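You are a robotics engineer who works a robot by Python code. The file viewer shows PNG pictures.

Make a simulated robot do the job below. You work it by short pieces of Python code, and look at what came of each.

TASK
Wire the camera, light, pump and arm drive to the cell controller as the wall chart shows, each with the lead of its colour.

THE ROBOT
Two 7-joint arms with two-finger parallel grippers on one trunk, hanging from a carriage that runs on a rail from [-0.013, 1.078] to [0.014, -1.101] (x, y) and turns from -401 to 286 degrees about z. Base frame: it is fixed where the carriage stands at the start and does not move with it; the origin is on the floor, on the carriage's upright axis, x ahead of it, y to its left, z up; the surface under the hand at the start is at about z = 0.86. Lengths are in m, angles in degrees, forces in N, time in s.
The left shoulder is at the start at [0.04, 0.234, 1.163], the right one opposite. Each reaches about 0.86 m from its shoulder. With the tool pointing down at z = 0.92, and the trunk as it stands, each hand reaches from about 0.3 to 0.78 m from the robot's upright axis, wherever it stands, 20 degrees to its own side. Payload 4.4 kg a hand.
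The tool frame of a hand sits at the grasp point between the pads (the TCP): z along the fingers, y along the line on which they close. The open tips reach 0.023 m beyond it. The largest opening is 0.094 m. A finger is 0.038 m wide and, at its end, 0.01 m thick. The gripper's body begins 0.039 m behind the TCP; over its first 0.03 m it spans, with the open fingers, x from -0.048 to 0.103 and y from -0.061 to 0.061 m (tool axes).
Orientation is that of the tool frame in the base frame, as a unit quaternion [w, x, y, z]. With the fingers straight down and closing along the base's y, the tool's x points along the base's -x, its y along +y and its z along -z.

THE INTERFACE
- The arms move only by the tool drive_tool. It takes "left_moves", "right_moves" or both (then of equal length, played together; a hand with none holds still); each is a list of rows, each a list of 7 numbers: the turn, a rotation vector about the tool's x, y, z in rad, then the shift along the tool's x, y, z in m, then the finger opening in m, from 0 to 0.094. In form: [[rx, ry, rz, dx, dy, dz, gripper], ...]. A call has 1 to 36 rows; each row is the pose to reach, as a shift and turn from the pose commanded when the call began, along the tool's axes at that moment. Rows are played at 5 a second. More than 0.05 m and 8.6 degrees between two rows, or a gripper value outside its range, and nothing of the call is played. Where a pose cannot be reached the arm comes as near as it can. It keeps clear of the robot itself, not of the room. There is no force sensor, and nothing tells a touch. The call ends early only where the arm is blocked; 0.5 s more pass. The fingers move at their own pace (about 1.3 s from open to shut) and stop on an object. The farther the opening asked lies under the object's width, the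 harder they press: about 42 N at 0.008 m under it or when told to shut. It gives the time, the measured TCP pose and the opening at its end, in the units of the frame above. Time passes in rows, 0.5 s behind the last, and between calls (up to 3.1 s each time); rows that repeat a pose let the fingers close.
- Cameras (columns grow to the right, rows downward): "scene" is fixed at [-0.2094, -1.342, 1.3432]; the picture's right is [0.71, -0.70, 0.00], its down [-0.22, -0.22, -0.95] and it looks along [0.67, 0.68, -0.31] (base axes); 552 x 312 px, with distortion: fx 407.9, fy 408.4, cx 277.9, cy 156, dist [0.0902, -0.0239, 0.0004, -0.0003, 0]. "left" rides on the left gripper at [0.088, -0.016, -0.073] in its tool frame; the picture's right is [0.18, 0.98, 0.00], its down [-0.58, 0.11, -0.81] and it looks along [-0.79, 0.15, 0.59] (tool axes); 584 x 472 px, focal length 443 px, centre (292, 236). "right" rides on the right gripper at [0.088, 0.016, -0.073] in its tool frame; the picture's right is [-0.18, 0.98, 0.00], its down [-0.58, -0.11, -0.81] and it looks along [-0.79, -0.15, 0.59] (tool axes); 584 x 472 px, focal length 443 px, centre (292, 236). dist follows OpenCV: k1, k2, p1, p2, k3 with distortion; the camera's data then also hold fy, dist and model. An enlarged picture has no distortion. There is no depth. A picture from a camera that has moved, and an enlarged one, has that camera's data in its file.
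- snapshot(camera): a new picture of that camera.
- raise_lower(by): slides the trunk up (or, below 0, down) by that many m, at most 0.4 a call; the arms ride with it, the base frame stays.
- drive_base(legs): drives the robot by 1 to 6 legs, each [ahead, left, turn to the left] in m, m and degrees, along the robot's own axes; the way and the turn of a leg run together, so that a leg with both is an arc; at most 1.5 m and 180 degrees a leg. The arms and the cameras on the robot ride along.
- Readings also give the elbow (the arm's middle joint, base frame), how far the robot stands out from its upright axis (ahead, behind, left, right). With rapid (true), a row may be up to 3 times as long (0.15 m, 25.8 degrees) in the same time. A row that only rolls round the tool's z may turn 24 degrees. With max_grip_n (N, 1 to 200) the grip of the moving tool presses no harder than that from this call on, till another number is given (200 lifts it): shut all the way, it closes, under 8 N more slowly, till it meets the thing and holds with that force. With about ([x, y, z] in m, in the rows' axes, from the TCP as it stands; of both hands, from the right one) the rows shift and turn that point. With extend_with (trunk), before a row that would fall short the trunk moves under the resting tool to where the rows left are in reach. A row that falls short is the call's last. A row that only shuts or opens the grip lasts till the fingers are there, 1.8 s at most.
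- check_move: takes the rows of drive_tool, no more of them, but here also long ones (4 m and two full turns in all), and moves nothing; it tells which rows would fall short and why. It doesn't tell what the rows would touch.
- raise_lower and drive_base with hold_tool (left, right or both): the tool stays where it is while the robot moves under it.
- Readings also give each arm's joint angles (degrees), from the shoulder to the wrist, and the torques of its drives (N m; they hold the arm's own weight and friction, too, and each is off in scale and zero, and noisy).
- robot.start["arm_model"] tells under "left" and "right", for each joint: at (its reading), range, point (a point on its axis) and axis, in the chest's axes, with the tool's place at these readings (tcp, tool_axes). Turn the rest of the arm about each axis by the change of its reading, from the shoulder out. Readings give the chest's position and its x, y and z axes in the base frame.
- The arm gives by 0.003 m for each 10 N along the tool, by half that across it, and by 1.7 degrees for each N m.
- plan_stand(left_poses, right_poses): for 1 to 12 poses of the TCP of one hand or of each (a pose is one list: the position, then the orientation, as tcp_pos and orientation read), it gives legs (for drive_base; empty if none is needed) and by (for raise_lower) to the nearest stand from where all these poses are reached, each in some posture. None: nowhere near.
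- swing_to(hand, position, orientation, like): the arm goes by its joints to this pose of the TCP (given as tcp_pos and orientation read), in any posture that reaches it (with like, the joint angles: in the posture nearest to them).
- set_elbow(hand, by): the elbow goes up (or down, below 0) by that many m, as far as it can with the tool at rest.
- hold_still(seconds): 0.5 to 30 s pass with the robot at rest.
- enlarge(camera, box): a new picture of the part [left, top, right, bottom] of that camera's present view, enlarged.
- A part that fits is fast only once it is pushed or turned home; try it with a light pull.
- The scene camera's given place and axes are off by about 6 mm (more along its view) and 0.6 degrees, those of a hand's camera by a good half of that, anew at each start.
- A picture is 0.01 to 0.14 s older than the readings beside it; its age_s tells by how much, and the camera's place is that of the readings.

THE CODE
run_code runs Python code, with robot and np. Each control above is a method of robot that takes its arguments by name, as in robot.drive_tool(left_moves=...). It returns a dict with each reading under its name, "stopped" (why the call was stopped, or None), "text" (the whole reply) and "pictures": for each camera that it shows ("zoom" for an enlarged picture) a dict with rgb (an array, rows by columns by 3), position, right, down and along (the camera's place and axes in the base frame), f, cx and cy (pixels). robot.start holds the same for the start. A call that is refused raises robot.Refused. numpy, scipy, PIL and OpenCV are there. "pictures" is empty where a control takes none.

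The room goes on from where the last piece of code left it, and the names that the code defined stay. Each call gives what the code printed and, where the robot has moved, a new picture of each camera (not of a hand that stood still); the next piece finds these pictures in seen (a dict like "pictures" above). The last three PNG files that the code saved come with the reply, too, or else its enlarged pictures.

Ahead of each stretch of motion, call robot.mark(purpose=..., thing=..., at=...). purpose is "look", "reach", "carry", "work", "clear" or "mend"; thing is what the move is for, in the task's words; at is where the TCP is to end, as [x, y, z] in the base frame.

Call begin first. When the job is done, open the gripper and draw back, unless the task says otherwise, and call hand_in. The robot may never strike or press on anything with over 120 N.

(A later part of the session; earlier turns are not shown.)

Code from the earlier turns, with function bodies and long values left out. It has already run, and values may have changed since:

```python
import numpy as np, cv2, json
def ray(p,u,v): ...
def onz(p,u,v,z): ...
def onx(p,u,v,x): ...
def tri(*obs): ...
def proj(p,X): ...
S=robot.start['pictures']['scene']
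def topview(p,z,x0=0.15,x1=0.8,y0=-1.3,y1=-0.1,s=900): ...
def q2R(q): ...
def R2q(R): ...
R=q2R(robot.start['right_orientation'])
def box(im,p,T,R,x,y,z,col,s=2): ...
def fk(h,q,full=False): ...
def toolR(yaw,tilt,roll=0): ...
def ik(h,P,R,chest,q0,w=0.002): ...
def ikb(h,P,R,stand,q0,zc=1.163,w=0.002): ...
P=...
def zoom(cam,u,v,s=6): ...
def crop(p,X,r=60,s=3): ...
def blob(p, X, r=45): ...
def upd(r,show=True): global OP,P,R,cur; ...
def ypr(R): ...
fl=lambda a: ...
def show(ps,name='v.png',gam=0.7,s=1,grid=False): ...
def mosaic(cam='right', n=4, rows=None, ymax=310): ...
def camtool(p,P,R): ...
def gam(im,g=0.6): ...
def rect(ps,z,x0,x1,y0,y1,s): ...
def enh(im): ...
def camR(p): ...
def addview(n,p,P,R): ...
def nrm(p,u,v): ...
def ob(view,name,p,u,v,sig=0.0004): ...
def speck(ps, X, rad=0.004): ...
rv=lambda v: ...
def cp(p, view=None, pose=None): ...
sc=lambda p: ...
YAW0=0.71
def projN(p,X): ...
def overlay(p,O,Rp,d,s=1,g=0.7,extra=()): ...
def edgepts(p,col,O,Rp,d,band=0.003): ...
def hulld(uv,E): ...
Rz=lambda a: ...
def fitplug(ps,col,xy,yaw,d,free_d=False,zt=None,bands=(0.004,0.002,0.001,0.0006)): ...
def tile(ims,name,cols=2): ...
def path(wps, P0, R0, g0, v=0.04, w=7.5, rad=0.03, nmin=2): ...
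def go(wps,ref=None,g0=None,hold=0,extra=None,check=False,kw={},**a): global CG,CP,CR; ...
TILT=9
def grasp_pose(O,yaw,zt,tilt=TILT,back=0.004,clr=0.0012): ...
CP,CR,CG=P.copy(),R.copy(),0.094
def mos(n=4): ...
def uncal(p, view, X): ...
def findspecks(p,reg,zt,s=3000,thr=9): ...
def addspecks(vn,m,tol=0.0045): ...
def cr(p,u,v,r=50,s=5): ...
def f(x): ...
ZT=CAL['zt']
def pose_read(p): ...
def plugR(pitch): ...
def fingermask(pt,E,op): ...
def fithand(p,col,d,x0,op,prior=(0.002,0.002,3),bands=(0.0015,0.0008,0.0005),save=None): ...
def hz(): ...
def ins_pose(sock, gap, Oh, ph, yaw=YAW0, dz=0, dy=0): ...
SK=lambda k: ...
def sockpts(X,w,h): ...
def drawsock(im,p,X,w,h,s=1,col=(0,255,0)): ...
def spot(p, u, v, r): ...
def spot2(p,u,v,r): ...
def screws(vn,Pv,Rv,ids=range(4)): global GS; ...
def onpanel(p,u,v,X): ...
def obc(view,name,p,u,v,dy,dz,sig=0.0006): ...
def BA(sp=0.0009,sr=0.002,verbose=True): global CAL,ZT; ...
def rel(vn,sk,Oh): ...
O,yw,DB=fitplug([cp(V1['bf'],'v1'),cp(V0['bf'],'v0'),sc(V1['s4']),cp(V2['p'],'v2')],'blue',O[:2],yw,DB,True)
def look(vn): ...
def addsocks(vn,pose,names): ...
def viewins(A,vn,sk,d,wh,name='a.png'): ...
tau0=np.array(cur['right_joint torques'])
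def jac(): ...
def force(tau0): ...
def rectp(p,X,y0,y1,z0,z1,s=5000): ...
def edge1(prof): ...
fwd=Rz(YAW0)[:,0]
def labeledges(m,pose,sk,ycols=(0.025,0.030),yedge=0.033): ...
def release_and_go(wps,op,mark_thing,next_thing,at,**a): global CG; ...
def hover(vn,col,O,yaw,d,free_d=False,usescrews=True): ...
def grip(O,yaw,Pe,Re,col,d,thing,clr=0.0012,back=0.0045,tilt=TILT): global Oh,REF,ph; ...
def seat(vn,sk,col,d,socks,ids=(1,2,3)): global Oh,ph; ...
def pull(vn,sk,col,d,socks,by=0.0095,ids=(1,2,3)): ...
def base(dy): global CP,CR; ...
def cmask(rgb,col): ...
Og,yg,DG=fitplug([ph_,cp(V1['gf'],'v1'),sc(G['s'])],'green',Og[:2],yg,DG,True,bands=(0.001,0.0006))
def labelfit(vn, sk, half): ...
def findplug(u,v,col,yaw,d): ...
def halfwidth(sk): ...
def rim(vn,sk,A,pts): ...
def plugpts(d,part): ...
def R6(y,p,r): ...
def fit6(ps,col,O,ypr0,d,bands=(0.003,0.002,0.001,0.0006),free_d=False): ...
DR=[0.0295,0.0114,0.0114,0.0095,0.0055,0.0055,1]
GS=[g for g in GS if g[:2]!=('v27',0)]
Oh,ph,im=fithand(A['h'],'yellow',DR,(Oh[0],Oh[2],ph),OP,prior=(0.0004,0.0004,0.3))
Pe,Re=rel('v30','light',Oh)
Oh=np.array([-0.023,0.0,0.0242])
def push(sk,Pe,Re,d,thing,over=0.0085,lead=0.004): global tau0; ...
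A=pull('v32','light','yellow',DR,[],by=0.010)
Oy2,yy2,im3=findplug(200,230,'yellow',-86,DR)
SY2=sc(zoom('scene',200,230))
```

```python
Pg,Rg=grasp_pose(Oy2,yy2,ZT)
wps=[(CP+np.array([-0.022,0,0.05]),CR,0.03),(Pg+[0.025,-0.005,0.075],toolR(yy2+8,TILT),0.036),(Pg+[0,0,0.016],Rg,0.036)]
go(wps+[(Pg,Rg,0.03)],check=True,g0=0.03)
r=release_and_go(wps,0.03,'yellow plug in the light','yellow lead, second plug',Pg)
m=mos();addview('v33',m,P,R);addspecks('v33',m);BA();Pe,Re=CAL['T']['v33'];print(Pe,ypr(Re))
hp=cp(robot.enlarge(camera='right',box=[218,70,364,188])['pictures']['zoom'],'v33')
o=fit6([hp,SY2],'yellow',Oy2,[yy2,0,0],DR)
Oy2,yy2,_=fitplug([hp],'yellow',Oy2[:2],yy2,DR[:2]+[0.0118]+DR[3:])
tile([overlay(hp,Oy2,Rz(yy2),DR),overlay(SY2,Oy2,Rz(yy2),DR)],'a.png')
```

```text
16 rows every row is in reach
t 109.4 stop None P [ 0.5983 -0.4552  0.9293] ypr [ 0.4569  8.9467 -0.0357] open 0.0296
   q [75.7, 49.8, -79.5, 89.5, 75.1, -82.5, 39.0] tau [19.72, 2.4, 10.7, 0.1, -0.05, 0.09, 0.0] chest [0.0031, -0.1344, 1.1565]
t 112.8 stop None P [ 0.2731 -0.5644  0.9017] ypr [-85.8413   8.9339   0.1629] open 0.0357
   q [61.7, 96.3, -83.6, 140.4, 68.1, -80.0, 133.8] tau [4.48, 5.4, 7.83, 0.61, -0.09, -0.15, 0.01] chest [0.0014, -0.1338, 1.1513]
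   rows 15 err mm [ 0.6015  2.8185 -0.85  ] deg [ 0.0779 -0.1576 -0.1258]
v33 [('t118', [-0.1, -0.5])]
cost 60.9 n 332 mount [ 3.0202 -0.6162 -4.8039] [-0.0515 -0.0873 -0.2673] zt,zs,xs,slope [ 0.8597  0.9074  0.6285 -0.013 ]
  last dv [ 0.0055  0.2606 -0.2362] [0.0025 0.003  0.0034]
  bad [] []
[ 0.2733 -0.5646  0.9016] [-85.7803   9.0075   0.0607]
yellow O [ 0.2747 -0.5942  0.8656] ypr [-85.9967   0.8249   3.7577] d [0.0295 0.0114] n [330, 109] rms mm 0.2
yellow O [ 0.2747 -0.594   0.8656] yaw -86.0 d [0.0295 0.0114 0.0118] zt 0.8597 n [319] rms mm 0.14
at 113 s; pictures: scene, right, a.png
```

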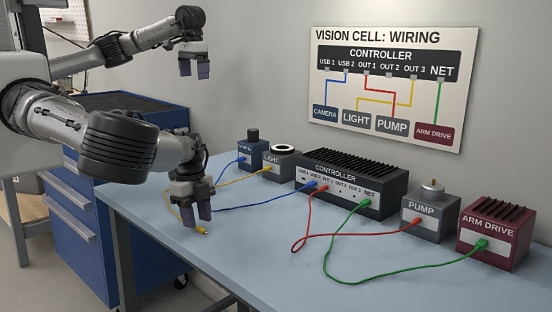

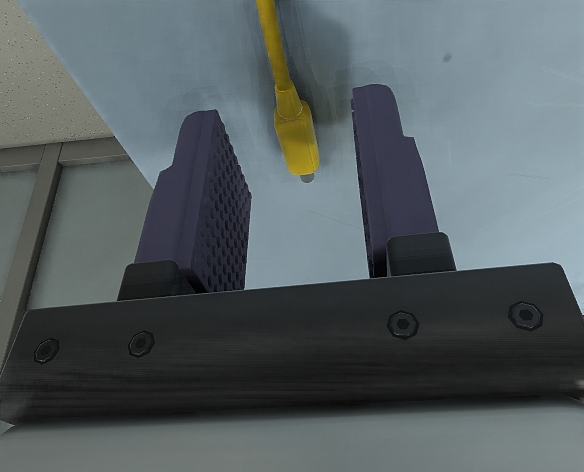

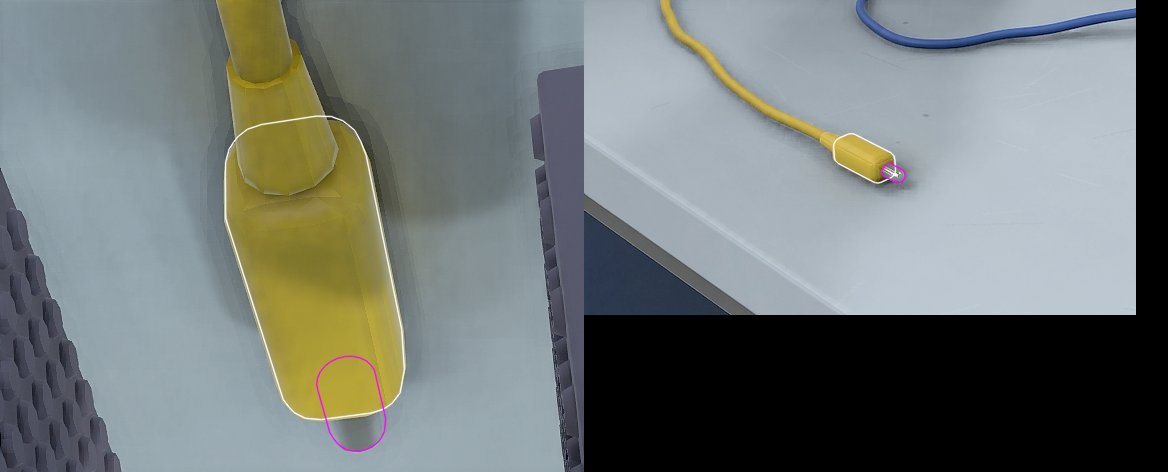

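```python
im=grip(Oy2,yy2,Pe,Re,'yellow',DR,'yellow lead, second plug',clr=0.0013)
assert 0.009<OP<0.0125
Pi,Ri=ins_pose(SK('o3'),0.018,Oh,ph)
wps=[(CP+[0.01,-0.008,0.06],CR,0),(np.array([0.42,-0.685,1.0]),toolR(-42,ph),0),(np.array([0.545,-0.771,0.975]),toolR(-2,ph),0),(Pi+[-0.015,0,0.003],Ri,0),(Pi,Ri,0)]
go(wps,check=True)
robot.mark(purpose='carry',thing='yellow lead, second plug, to OUT 3',at=fl(Pi))
r=go(wps,v=0.035,rad=0.02)
A=look('v34');ims=screws('v34',*A['pose']);addsocks('v34',A['pose'],['o2'])
tile([im,gam(A['h']['rgb']),cr(A['k'],300,290,120,2),np.hstack(ims)],'a.png')
```

```text
t 114.4 stop None P [ 0.2721 -0.569   0.8874] ypr [-86.009    8.8506   0.0977] open 0.0109
   q [60.2, 96.0, -84.9, 139.3, 66.1, -78.0, 134.1] tau [4.53, 6.05, 7.68, 0.72, -0.1, -0.06, -0.04] chest [0.0015, -0.1338, 1.1513]
   rows 4 err mm [-0.7038 -1.7787  0.7203] deg [ 0.1559 -0.087  -0.0045]
expected [-0.0229  0.0003  0.0255]
in hand O [-0.0224  0.0001  0.0262] pitch 8.93 sd [0.6929 0.6041 0.3004 0.1928] n 47 tip [-0.0318  0.0001  0.0277]
16 rows every row is in reach
t 118.3 stop None P [ 0.5869 -0.7747  0.9294] ypr [0.4748 8.9476 0.1927] open 0.0108
   q [75.2, 60.3, -74.1, 49.3, 84.7, -78.7, -12.6] tau [17.4, 4.08, 8.17, -0.29, -0.08, 0.14, -0.02] chest [0.0015, -0.1337, 1.1551]
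   rows 17 err mm [ 1.6513 -3.3231 -0.4071] deg [ 0.1929 -0.0185 -0.2352]
screw 0 [-9.9684  3.0073]
screw 1 [ 4.8695 -0.4811]
screw 2 [4.626  0.4678]
screw 3 [5.0737 0.206 ]
o2 [ 24.4611 -11.7854]
at 118 s; pictures: scene, right, a.png
```

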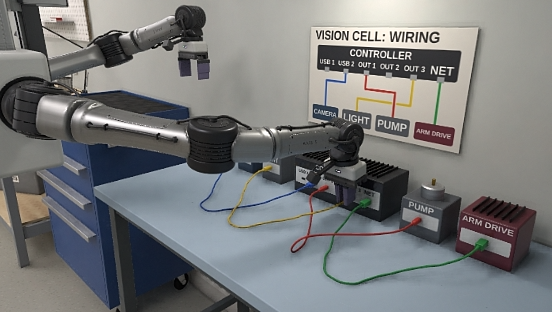

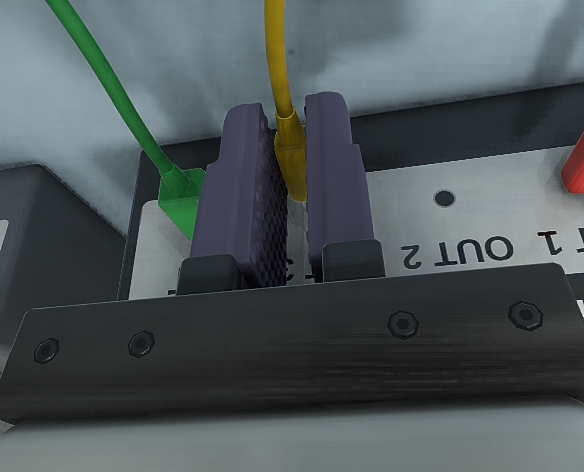

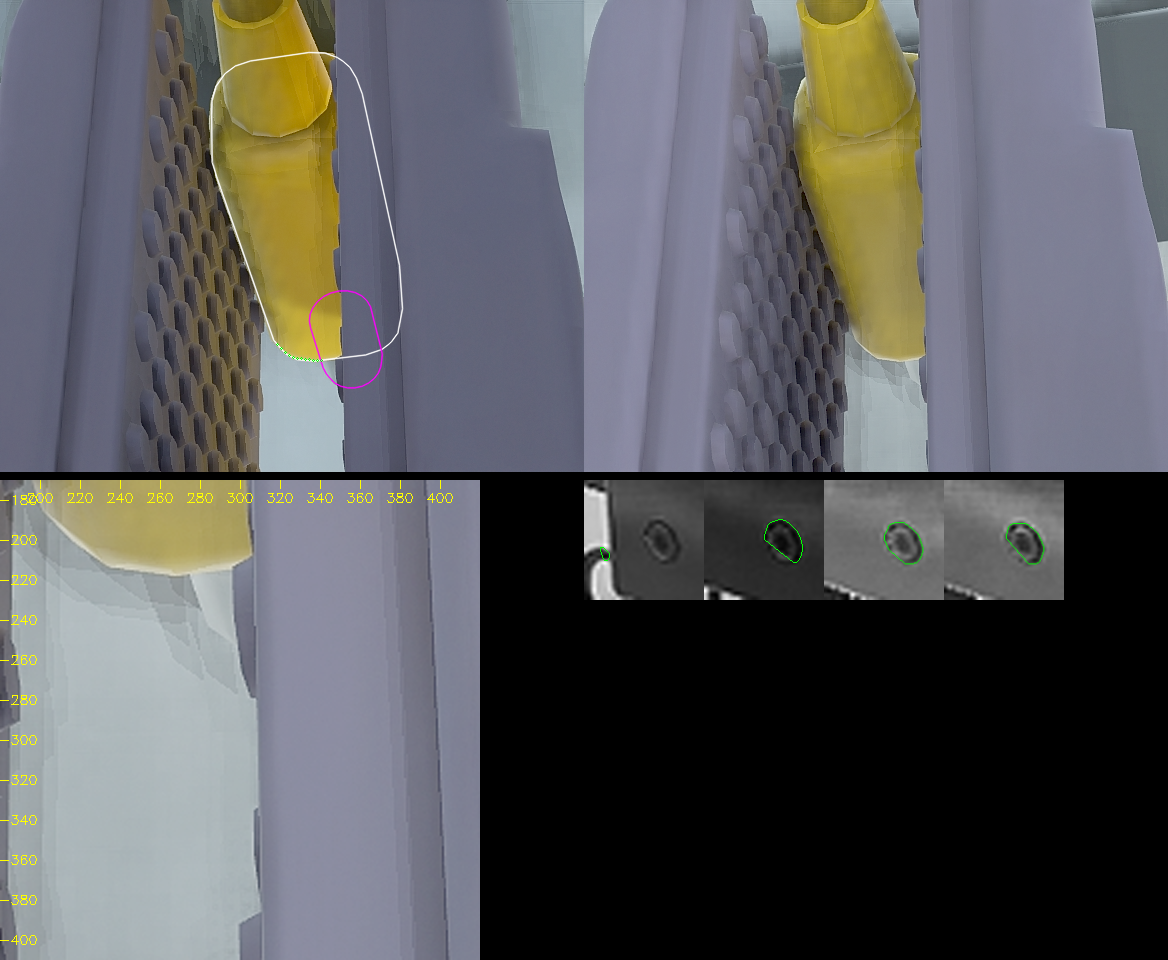

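```python
GS=[g for g in GS if g[0]!='v34' or g[1]>1];BA()
Oh,ph,im=fithand(A['h'],'yellow',DR,(Oh[0],Oh[2],ph),OP,prior=(0.0004,0.0004,0.3))
Pe,Re=rel('v34','o3',Oh)
viewins(A,'v34','o3',DR,(0.0067,0.0067))
```

```text
cost 61.1 n 338 mount [ 3.0202 -0.6161 -4.8035] [-0.0516 -0.0878 -0.2664] zt,zs,xs,slope [ 0.8597  0.9074  0.6285 -0.013 ]
  last dv [ 0.0208 -0.1803  0.2508] [-0.0042 -0.0151 -0.0147]
  bad [] []
in hand O [-0.0223  0.0001  0.0263] pitch 8.92 sd [0.3111 0.2731 0.2996 0.1649] n 45 tip [-0.0317  0.0001  0.0278]
plug face - socket mm [-17.2162  -3.0812   0.4918] sd [0.5907 0.2537 0.3744] ypr [0.4813 9.0384 0.1539]
at 118 s; pictures: a.png
```

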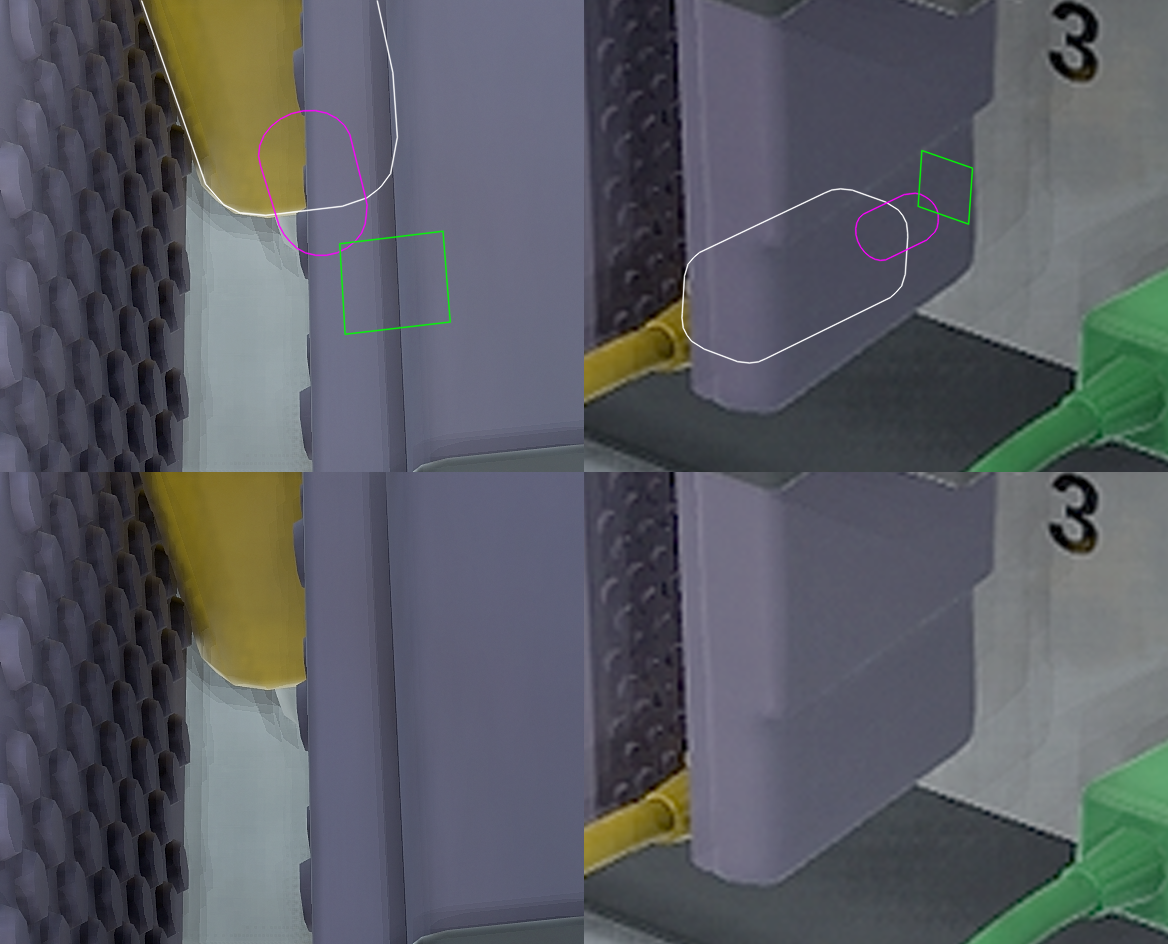

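```python
push('o3',Pe,Re,DR,'yellow plug into OUT 3')
A=seat('v35','o3','yellow',DR,['o2'],ids=(2,3))
viewins(A,'v35','o3',DR,(0.0067,0.0067))
```

```text
t 120.6 stop None P [ 0.6017 -0.7716  0.9312] ypr [0.923  8.2615 0.0483] open 0.0108
   q [76.9, 55.3, -73.9, 41.3, 83.6, -79.8, -16.0] tau [20.28, -1.1, 8.38, 0.41, 0.24, 2.49, 0.02] chest [-0.0005, -0.1338, 1.1548]
   rows 10 err mm [-10.0855  -0.5327   1.3272] deg [0.0388 0.6635 0.2132]
force est [13.6 -1.7 -2.7] dtau [ 2.88 -5.18  0.21  0.7   0.32  2.35  0.04]
screw 2 [0.0979 1.169 ]
screw 3 [0.122  1.1715]
o2 [-0.9208  0.986 ]
cost 61.8 n 344 mount [ 3.0184 -0.6148 -4.7952] [-0.0534 -0.0887 -0.2623] zt,zs,xs,slope [ 0.8597  0.9074  0.6285 -0.013 ]
  last dv [ 0.3279  0.1432 -0.4433] [ 0.0525 -0.0504 -0.011 ]
  bad [] []
in hand O [-0.0224  0.0001  0.0262] pitch 8.93 sd [0.3119 0.2732 0.2996 0.1651] n 45 tip [-0.0318  0.0001  0.0277]
plug face - socket mm [-1.08    0.0999  0.8109] sd [0.5617 0.2352 0.386 ] ypr [0.8799 8.3732 0.0731]
at 121 s; pictures: scene, right, a.png
```

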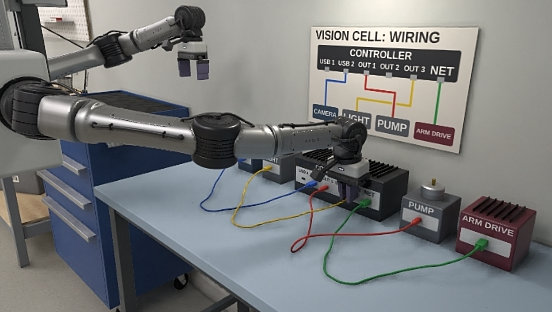

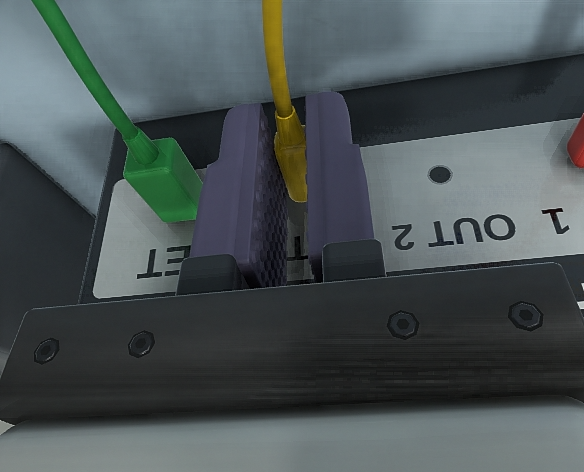

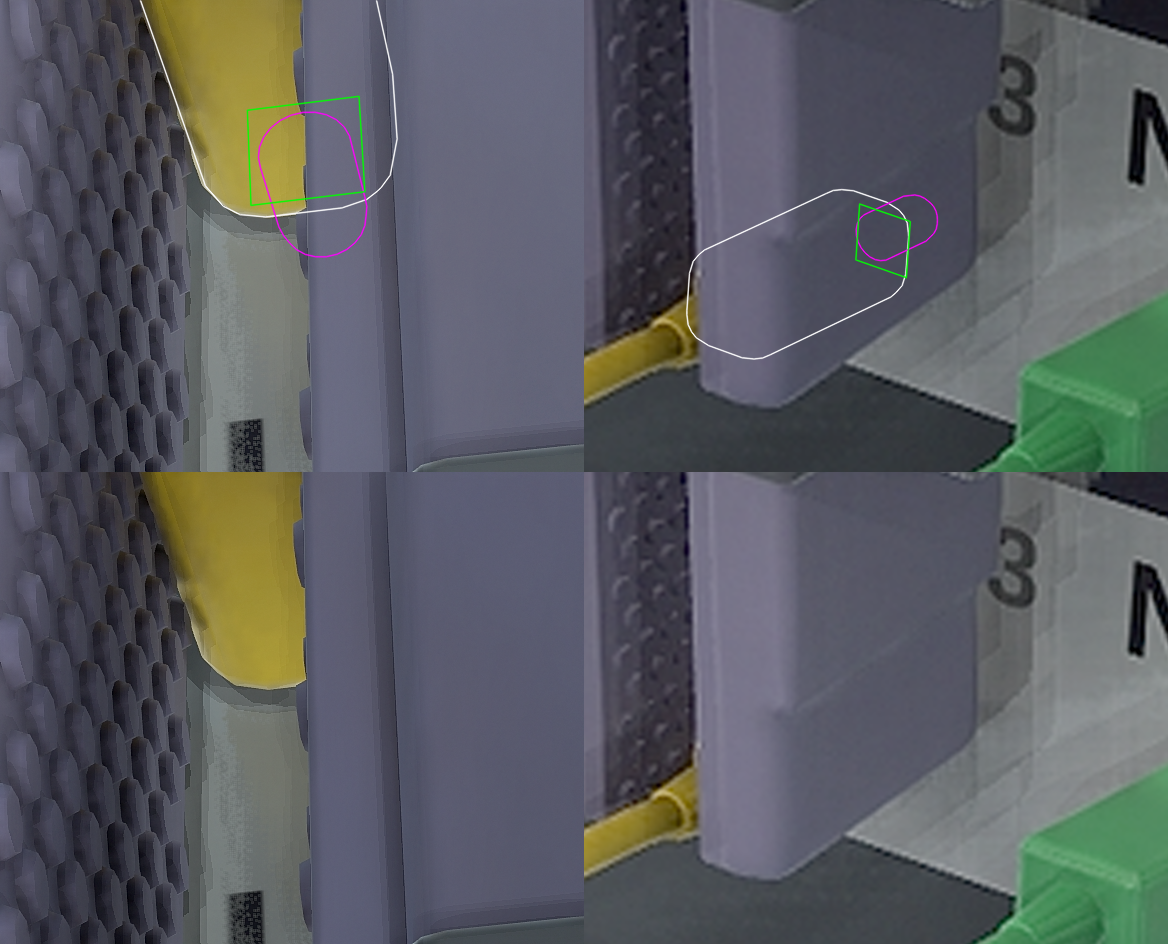

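```python
A=pull('v36','o3','yellow',DR,['o2'],by=0.0115,ids=(2,3))
viewins(A,'v36','o3',DR,(0.0067,0.0067))
```

```text
t 121.5 stop None P [ 0.6013 -0.7712  0.9309] ypr [ 0.5439  9.0592 -0.3879] open 0.0108
   q [75.9, 57.2, -73.7, 45.1, 83.3, -78.8, -13.8] tau [20.07, 4.37, 8.33, 1.02, 0.96, -0.95, -0.23] chest [0.0036, -0.1357, 1.1541]
   rows 4 err mm [1.0137 0.0098 1.0272] deg [-0.3864 -0.139  -0.1656]
force est [-6.8  6.3  6.5] dtau [ 2.67  0.29  0.16  1.31  1.04 -1.09 -0.21]
screw 2 [-0.8592  0.3122]
screw 3 [-0.8873  0.3089]
o2 [-5.6625  5.1002]
cost 62.1 n 350 mount [ 3.0221 -0.6128 -4.7961] [-0.0546 -0.0887 -0.2636] zt,zs,xs,slope [ 0.8597  0.9074  0.6285 -0.013 ]
  last dv [-0.0969  0.4323 -0.2884] [-0.004   0.0316  0.034 ]
  bad [] []
in hand O [-0.0224  0.0001  0.0262] pitch 8.93 sd [0.3069 0.2689 0.2995 0.1641] n 45 tip [-0.0318  0.0001  0.0277]
plug face - socket mm [-1.1617  0.1929  0.8599] sd [0.5536 0.2285 0.375 ] ypr [ 0.5706  9.1148 -0.4575]
at 122 s; pictures: scene, left, a.png
```

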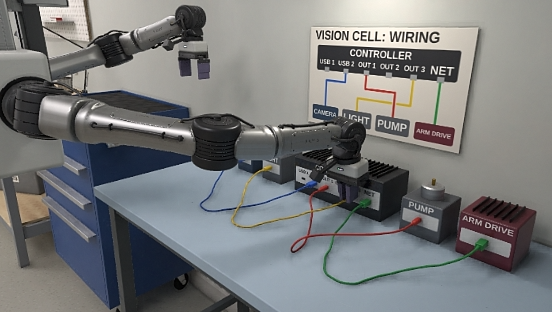

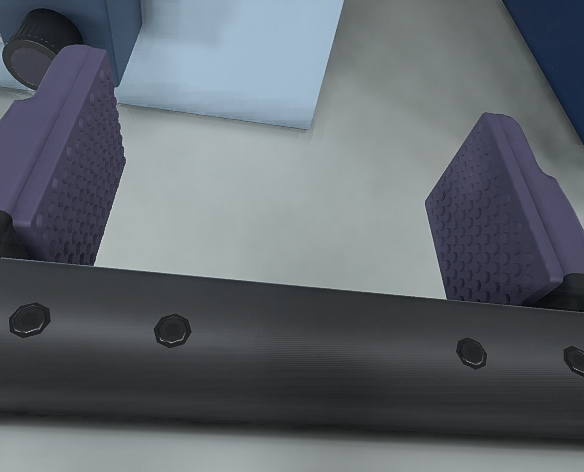

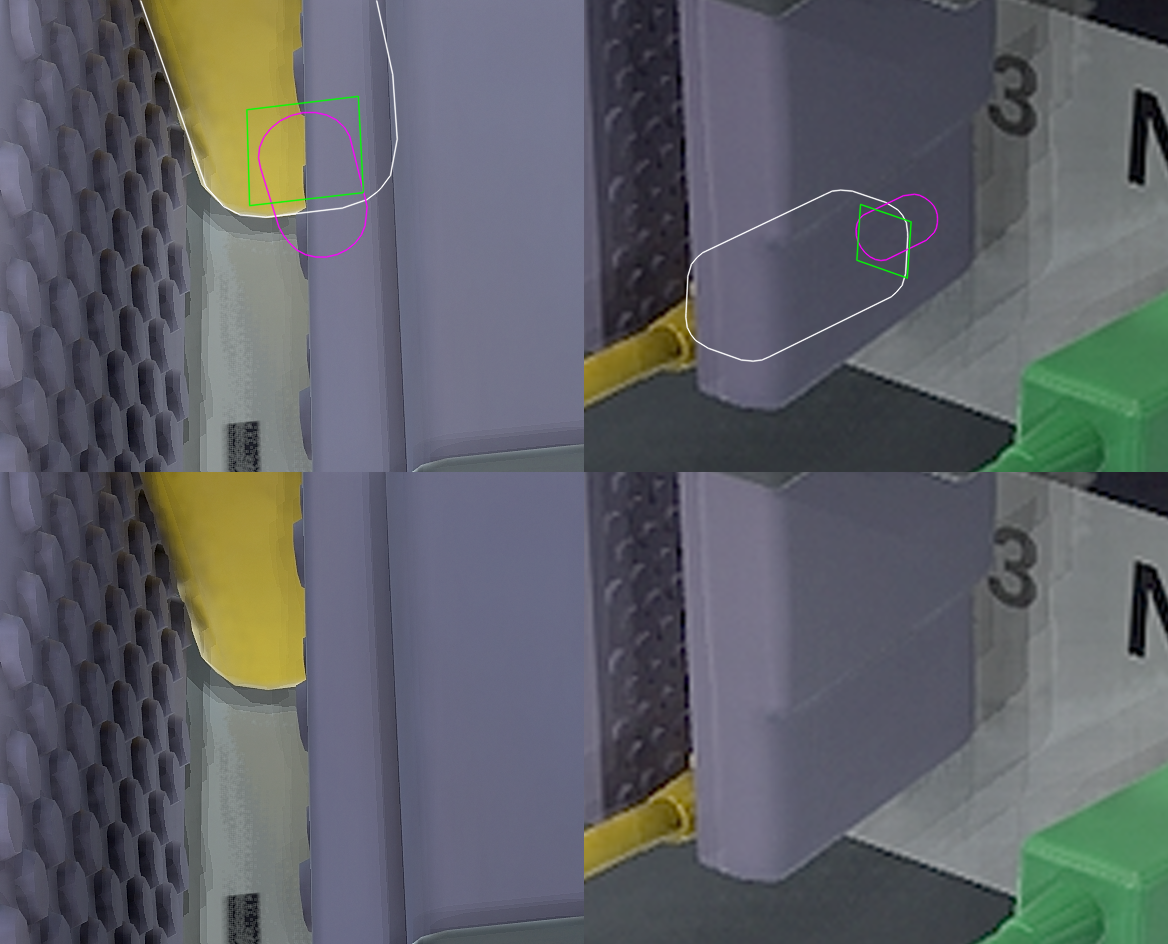

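```python
Pend=np.array([0.46,-0.72,1.11])
wps=[(CP+np.array([-0.02,0,0.055]),CR,0.028),(Pend,toolR(0.7,0),0.094)]
go(wps,check=True,g0=0.026)
robot.mark(purpose='clear',thing='yellow plug in OUT 3',at=fl(Pend))
upd(robot.drive_tool(right_moves=[[0,0,0,0,0,0,0.026]]));CG=0.026
r=go(wps)
ims=[]
for k,col,d in[('cam','blue',DB),('usb2','blue',DB),('light','yellow',DR),('o3','yellow',DR),('pump','red',DR),('o1','red',DR),('arm','green',DG),('net','green',DG)]:
    p=sc(zoom('scene',*proj(sc(S),SK(k))));O=SK(k);u,v=(proj(p,O-fwd*0.012)*3).astype(int)
    im=overlay(p,O,Rz(YAW0),d,3);im=cv2.copyMakeBorder(im,200,200,200,200,0)[v+200-150:v+200+150,u+200-190:u+200+190].copy();cv2.putText(im,k,(5,20),0,0.7,(255,255,0),2);ims.append(im)
tile(ims,'a.png',4)
show([robot.enlarge(camera='scene',box=[190,110,552,312])['pictures']['zoom']],'b.png',0.8,2)
```

```text
8 rows every row is in reach
t 122.4 stop None P [ 0.5991 -0.7711  0.9323] ypr [ 0.7907  8.9456 -0.1768] open 0.0256
   q [75.8, 57.6, -73.6, 45.9, 83.5, -79.2, -13.6] tau [17.95, 3.4, 7.65, -0.23, 0.18, -0.01, -0.04] chest [0.0034, -0.1337, 1.1539]
t 124.5 stop None P [ 0.4567 -0.7197  1.1127] ypr [ 0.5727  0.1134 -0.2297] open 0.0938
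   q [90.5, 77.7, -70.4, 85.4, 88.1, -109.9, 6.7] tau [12.25, -0.98, 9.92, -0.37, 0.17, -0.12, -0.06] chest [0.0021, -0.1337, 1.1531]
   rows 8 err mm [-3.3  0.3  2.7] deg [-0.2285 -0.116  -0.127 ]
at 124 s; pictures: scene, right, a.png, b.png
```

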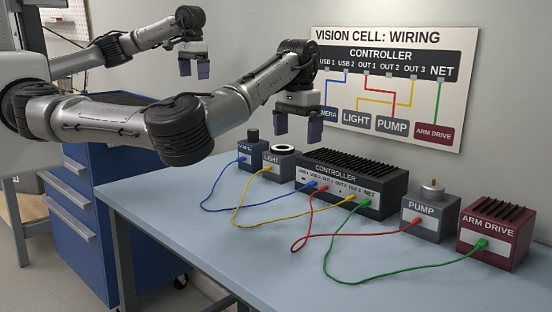

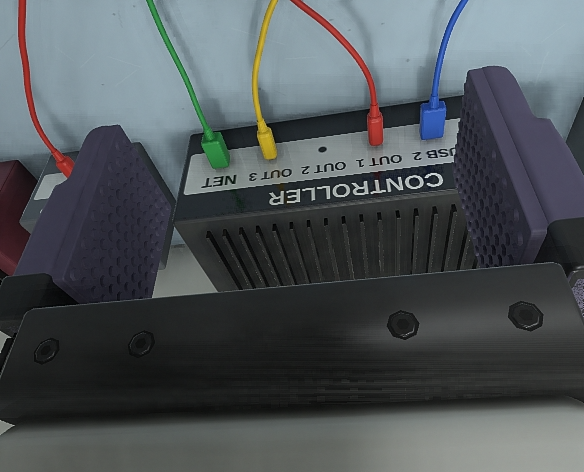

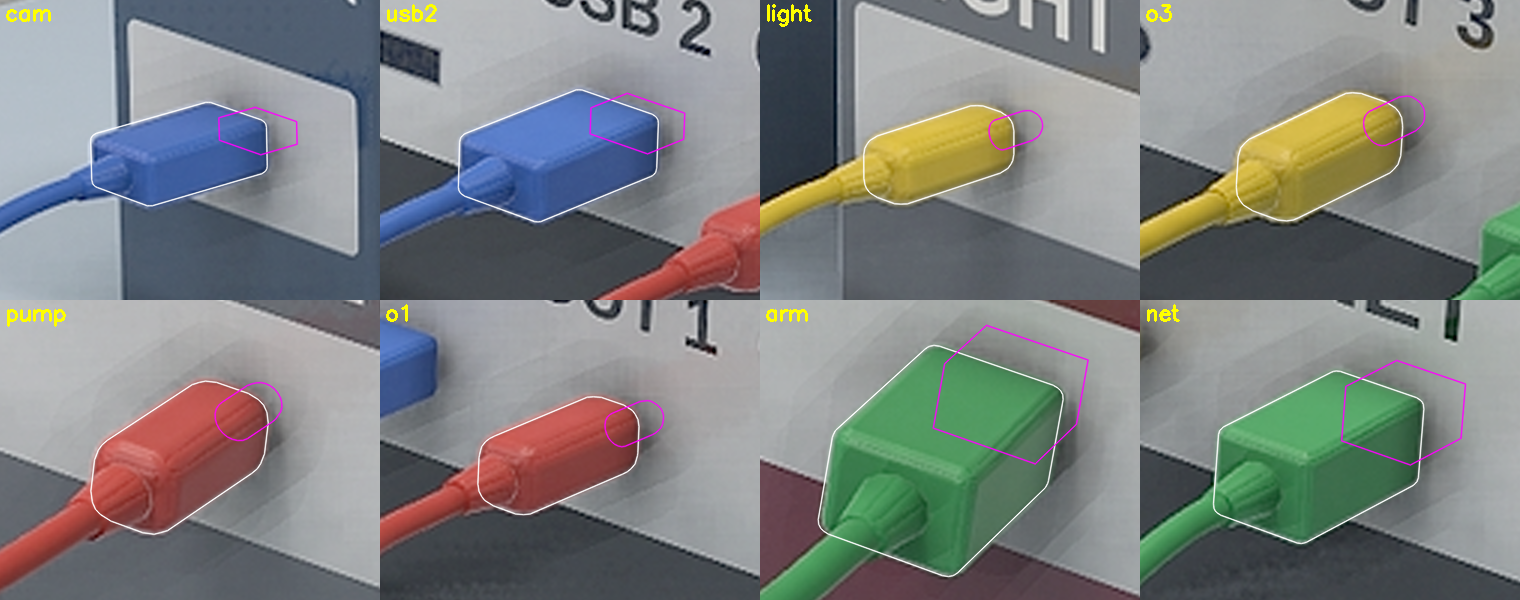

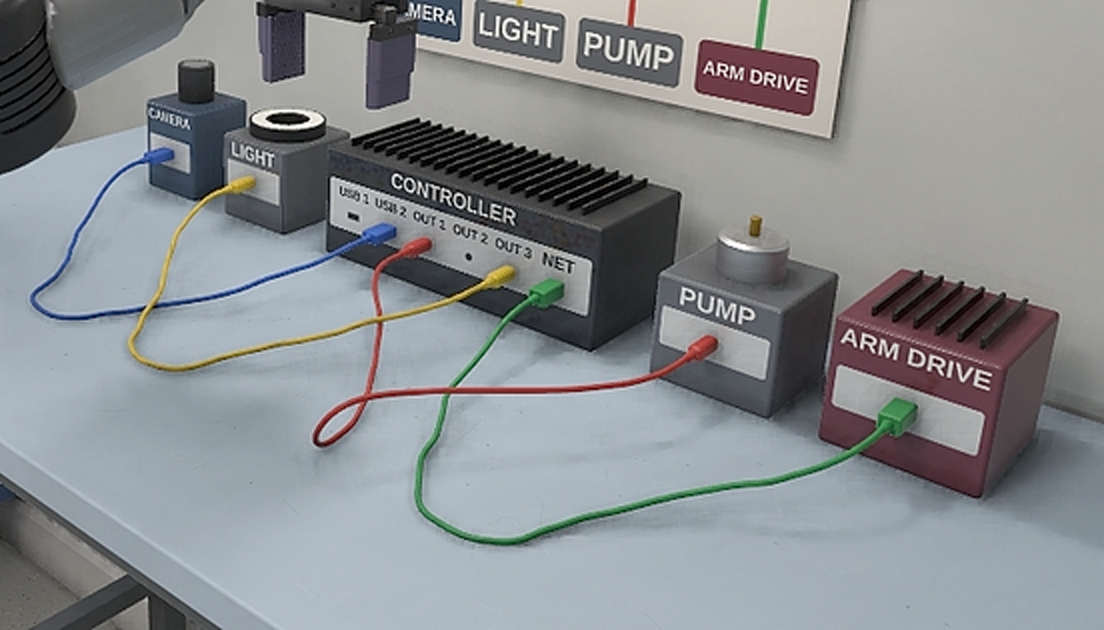

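Request:
hand_in()

```text
Handed in.
```

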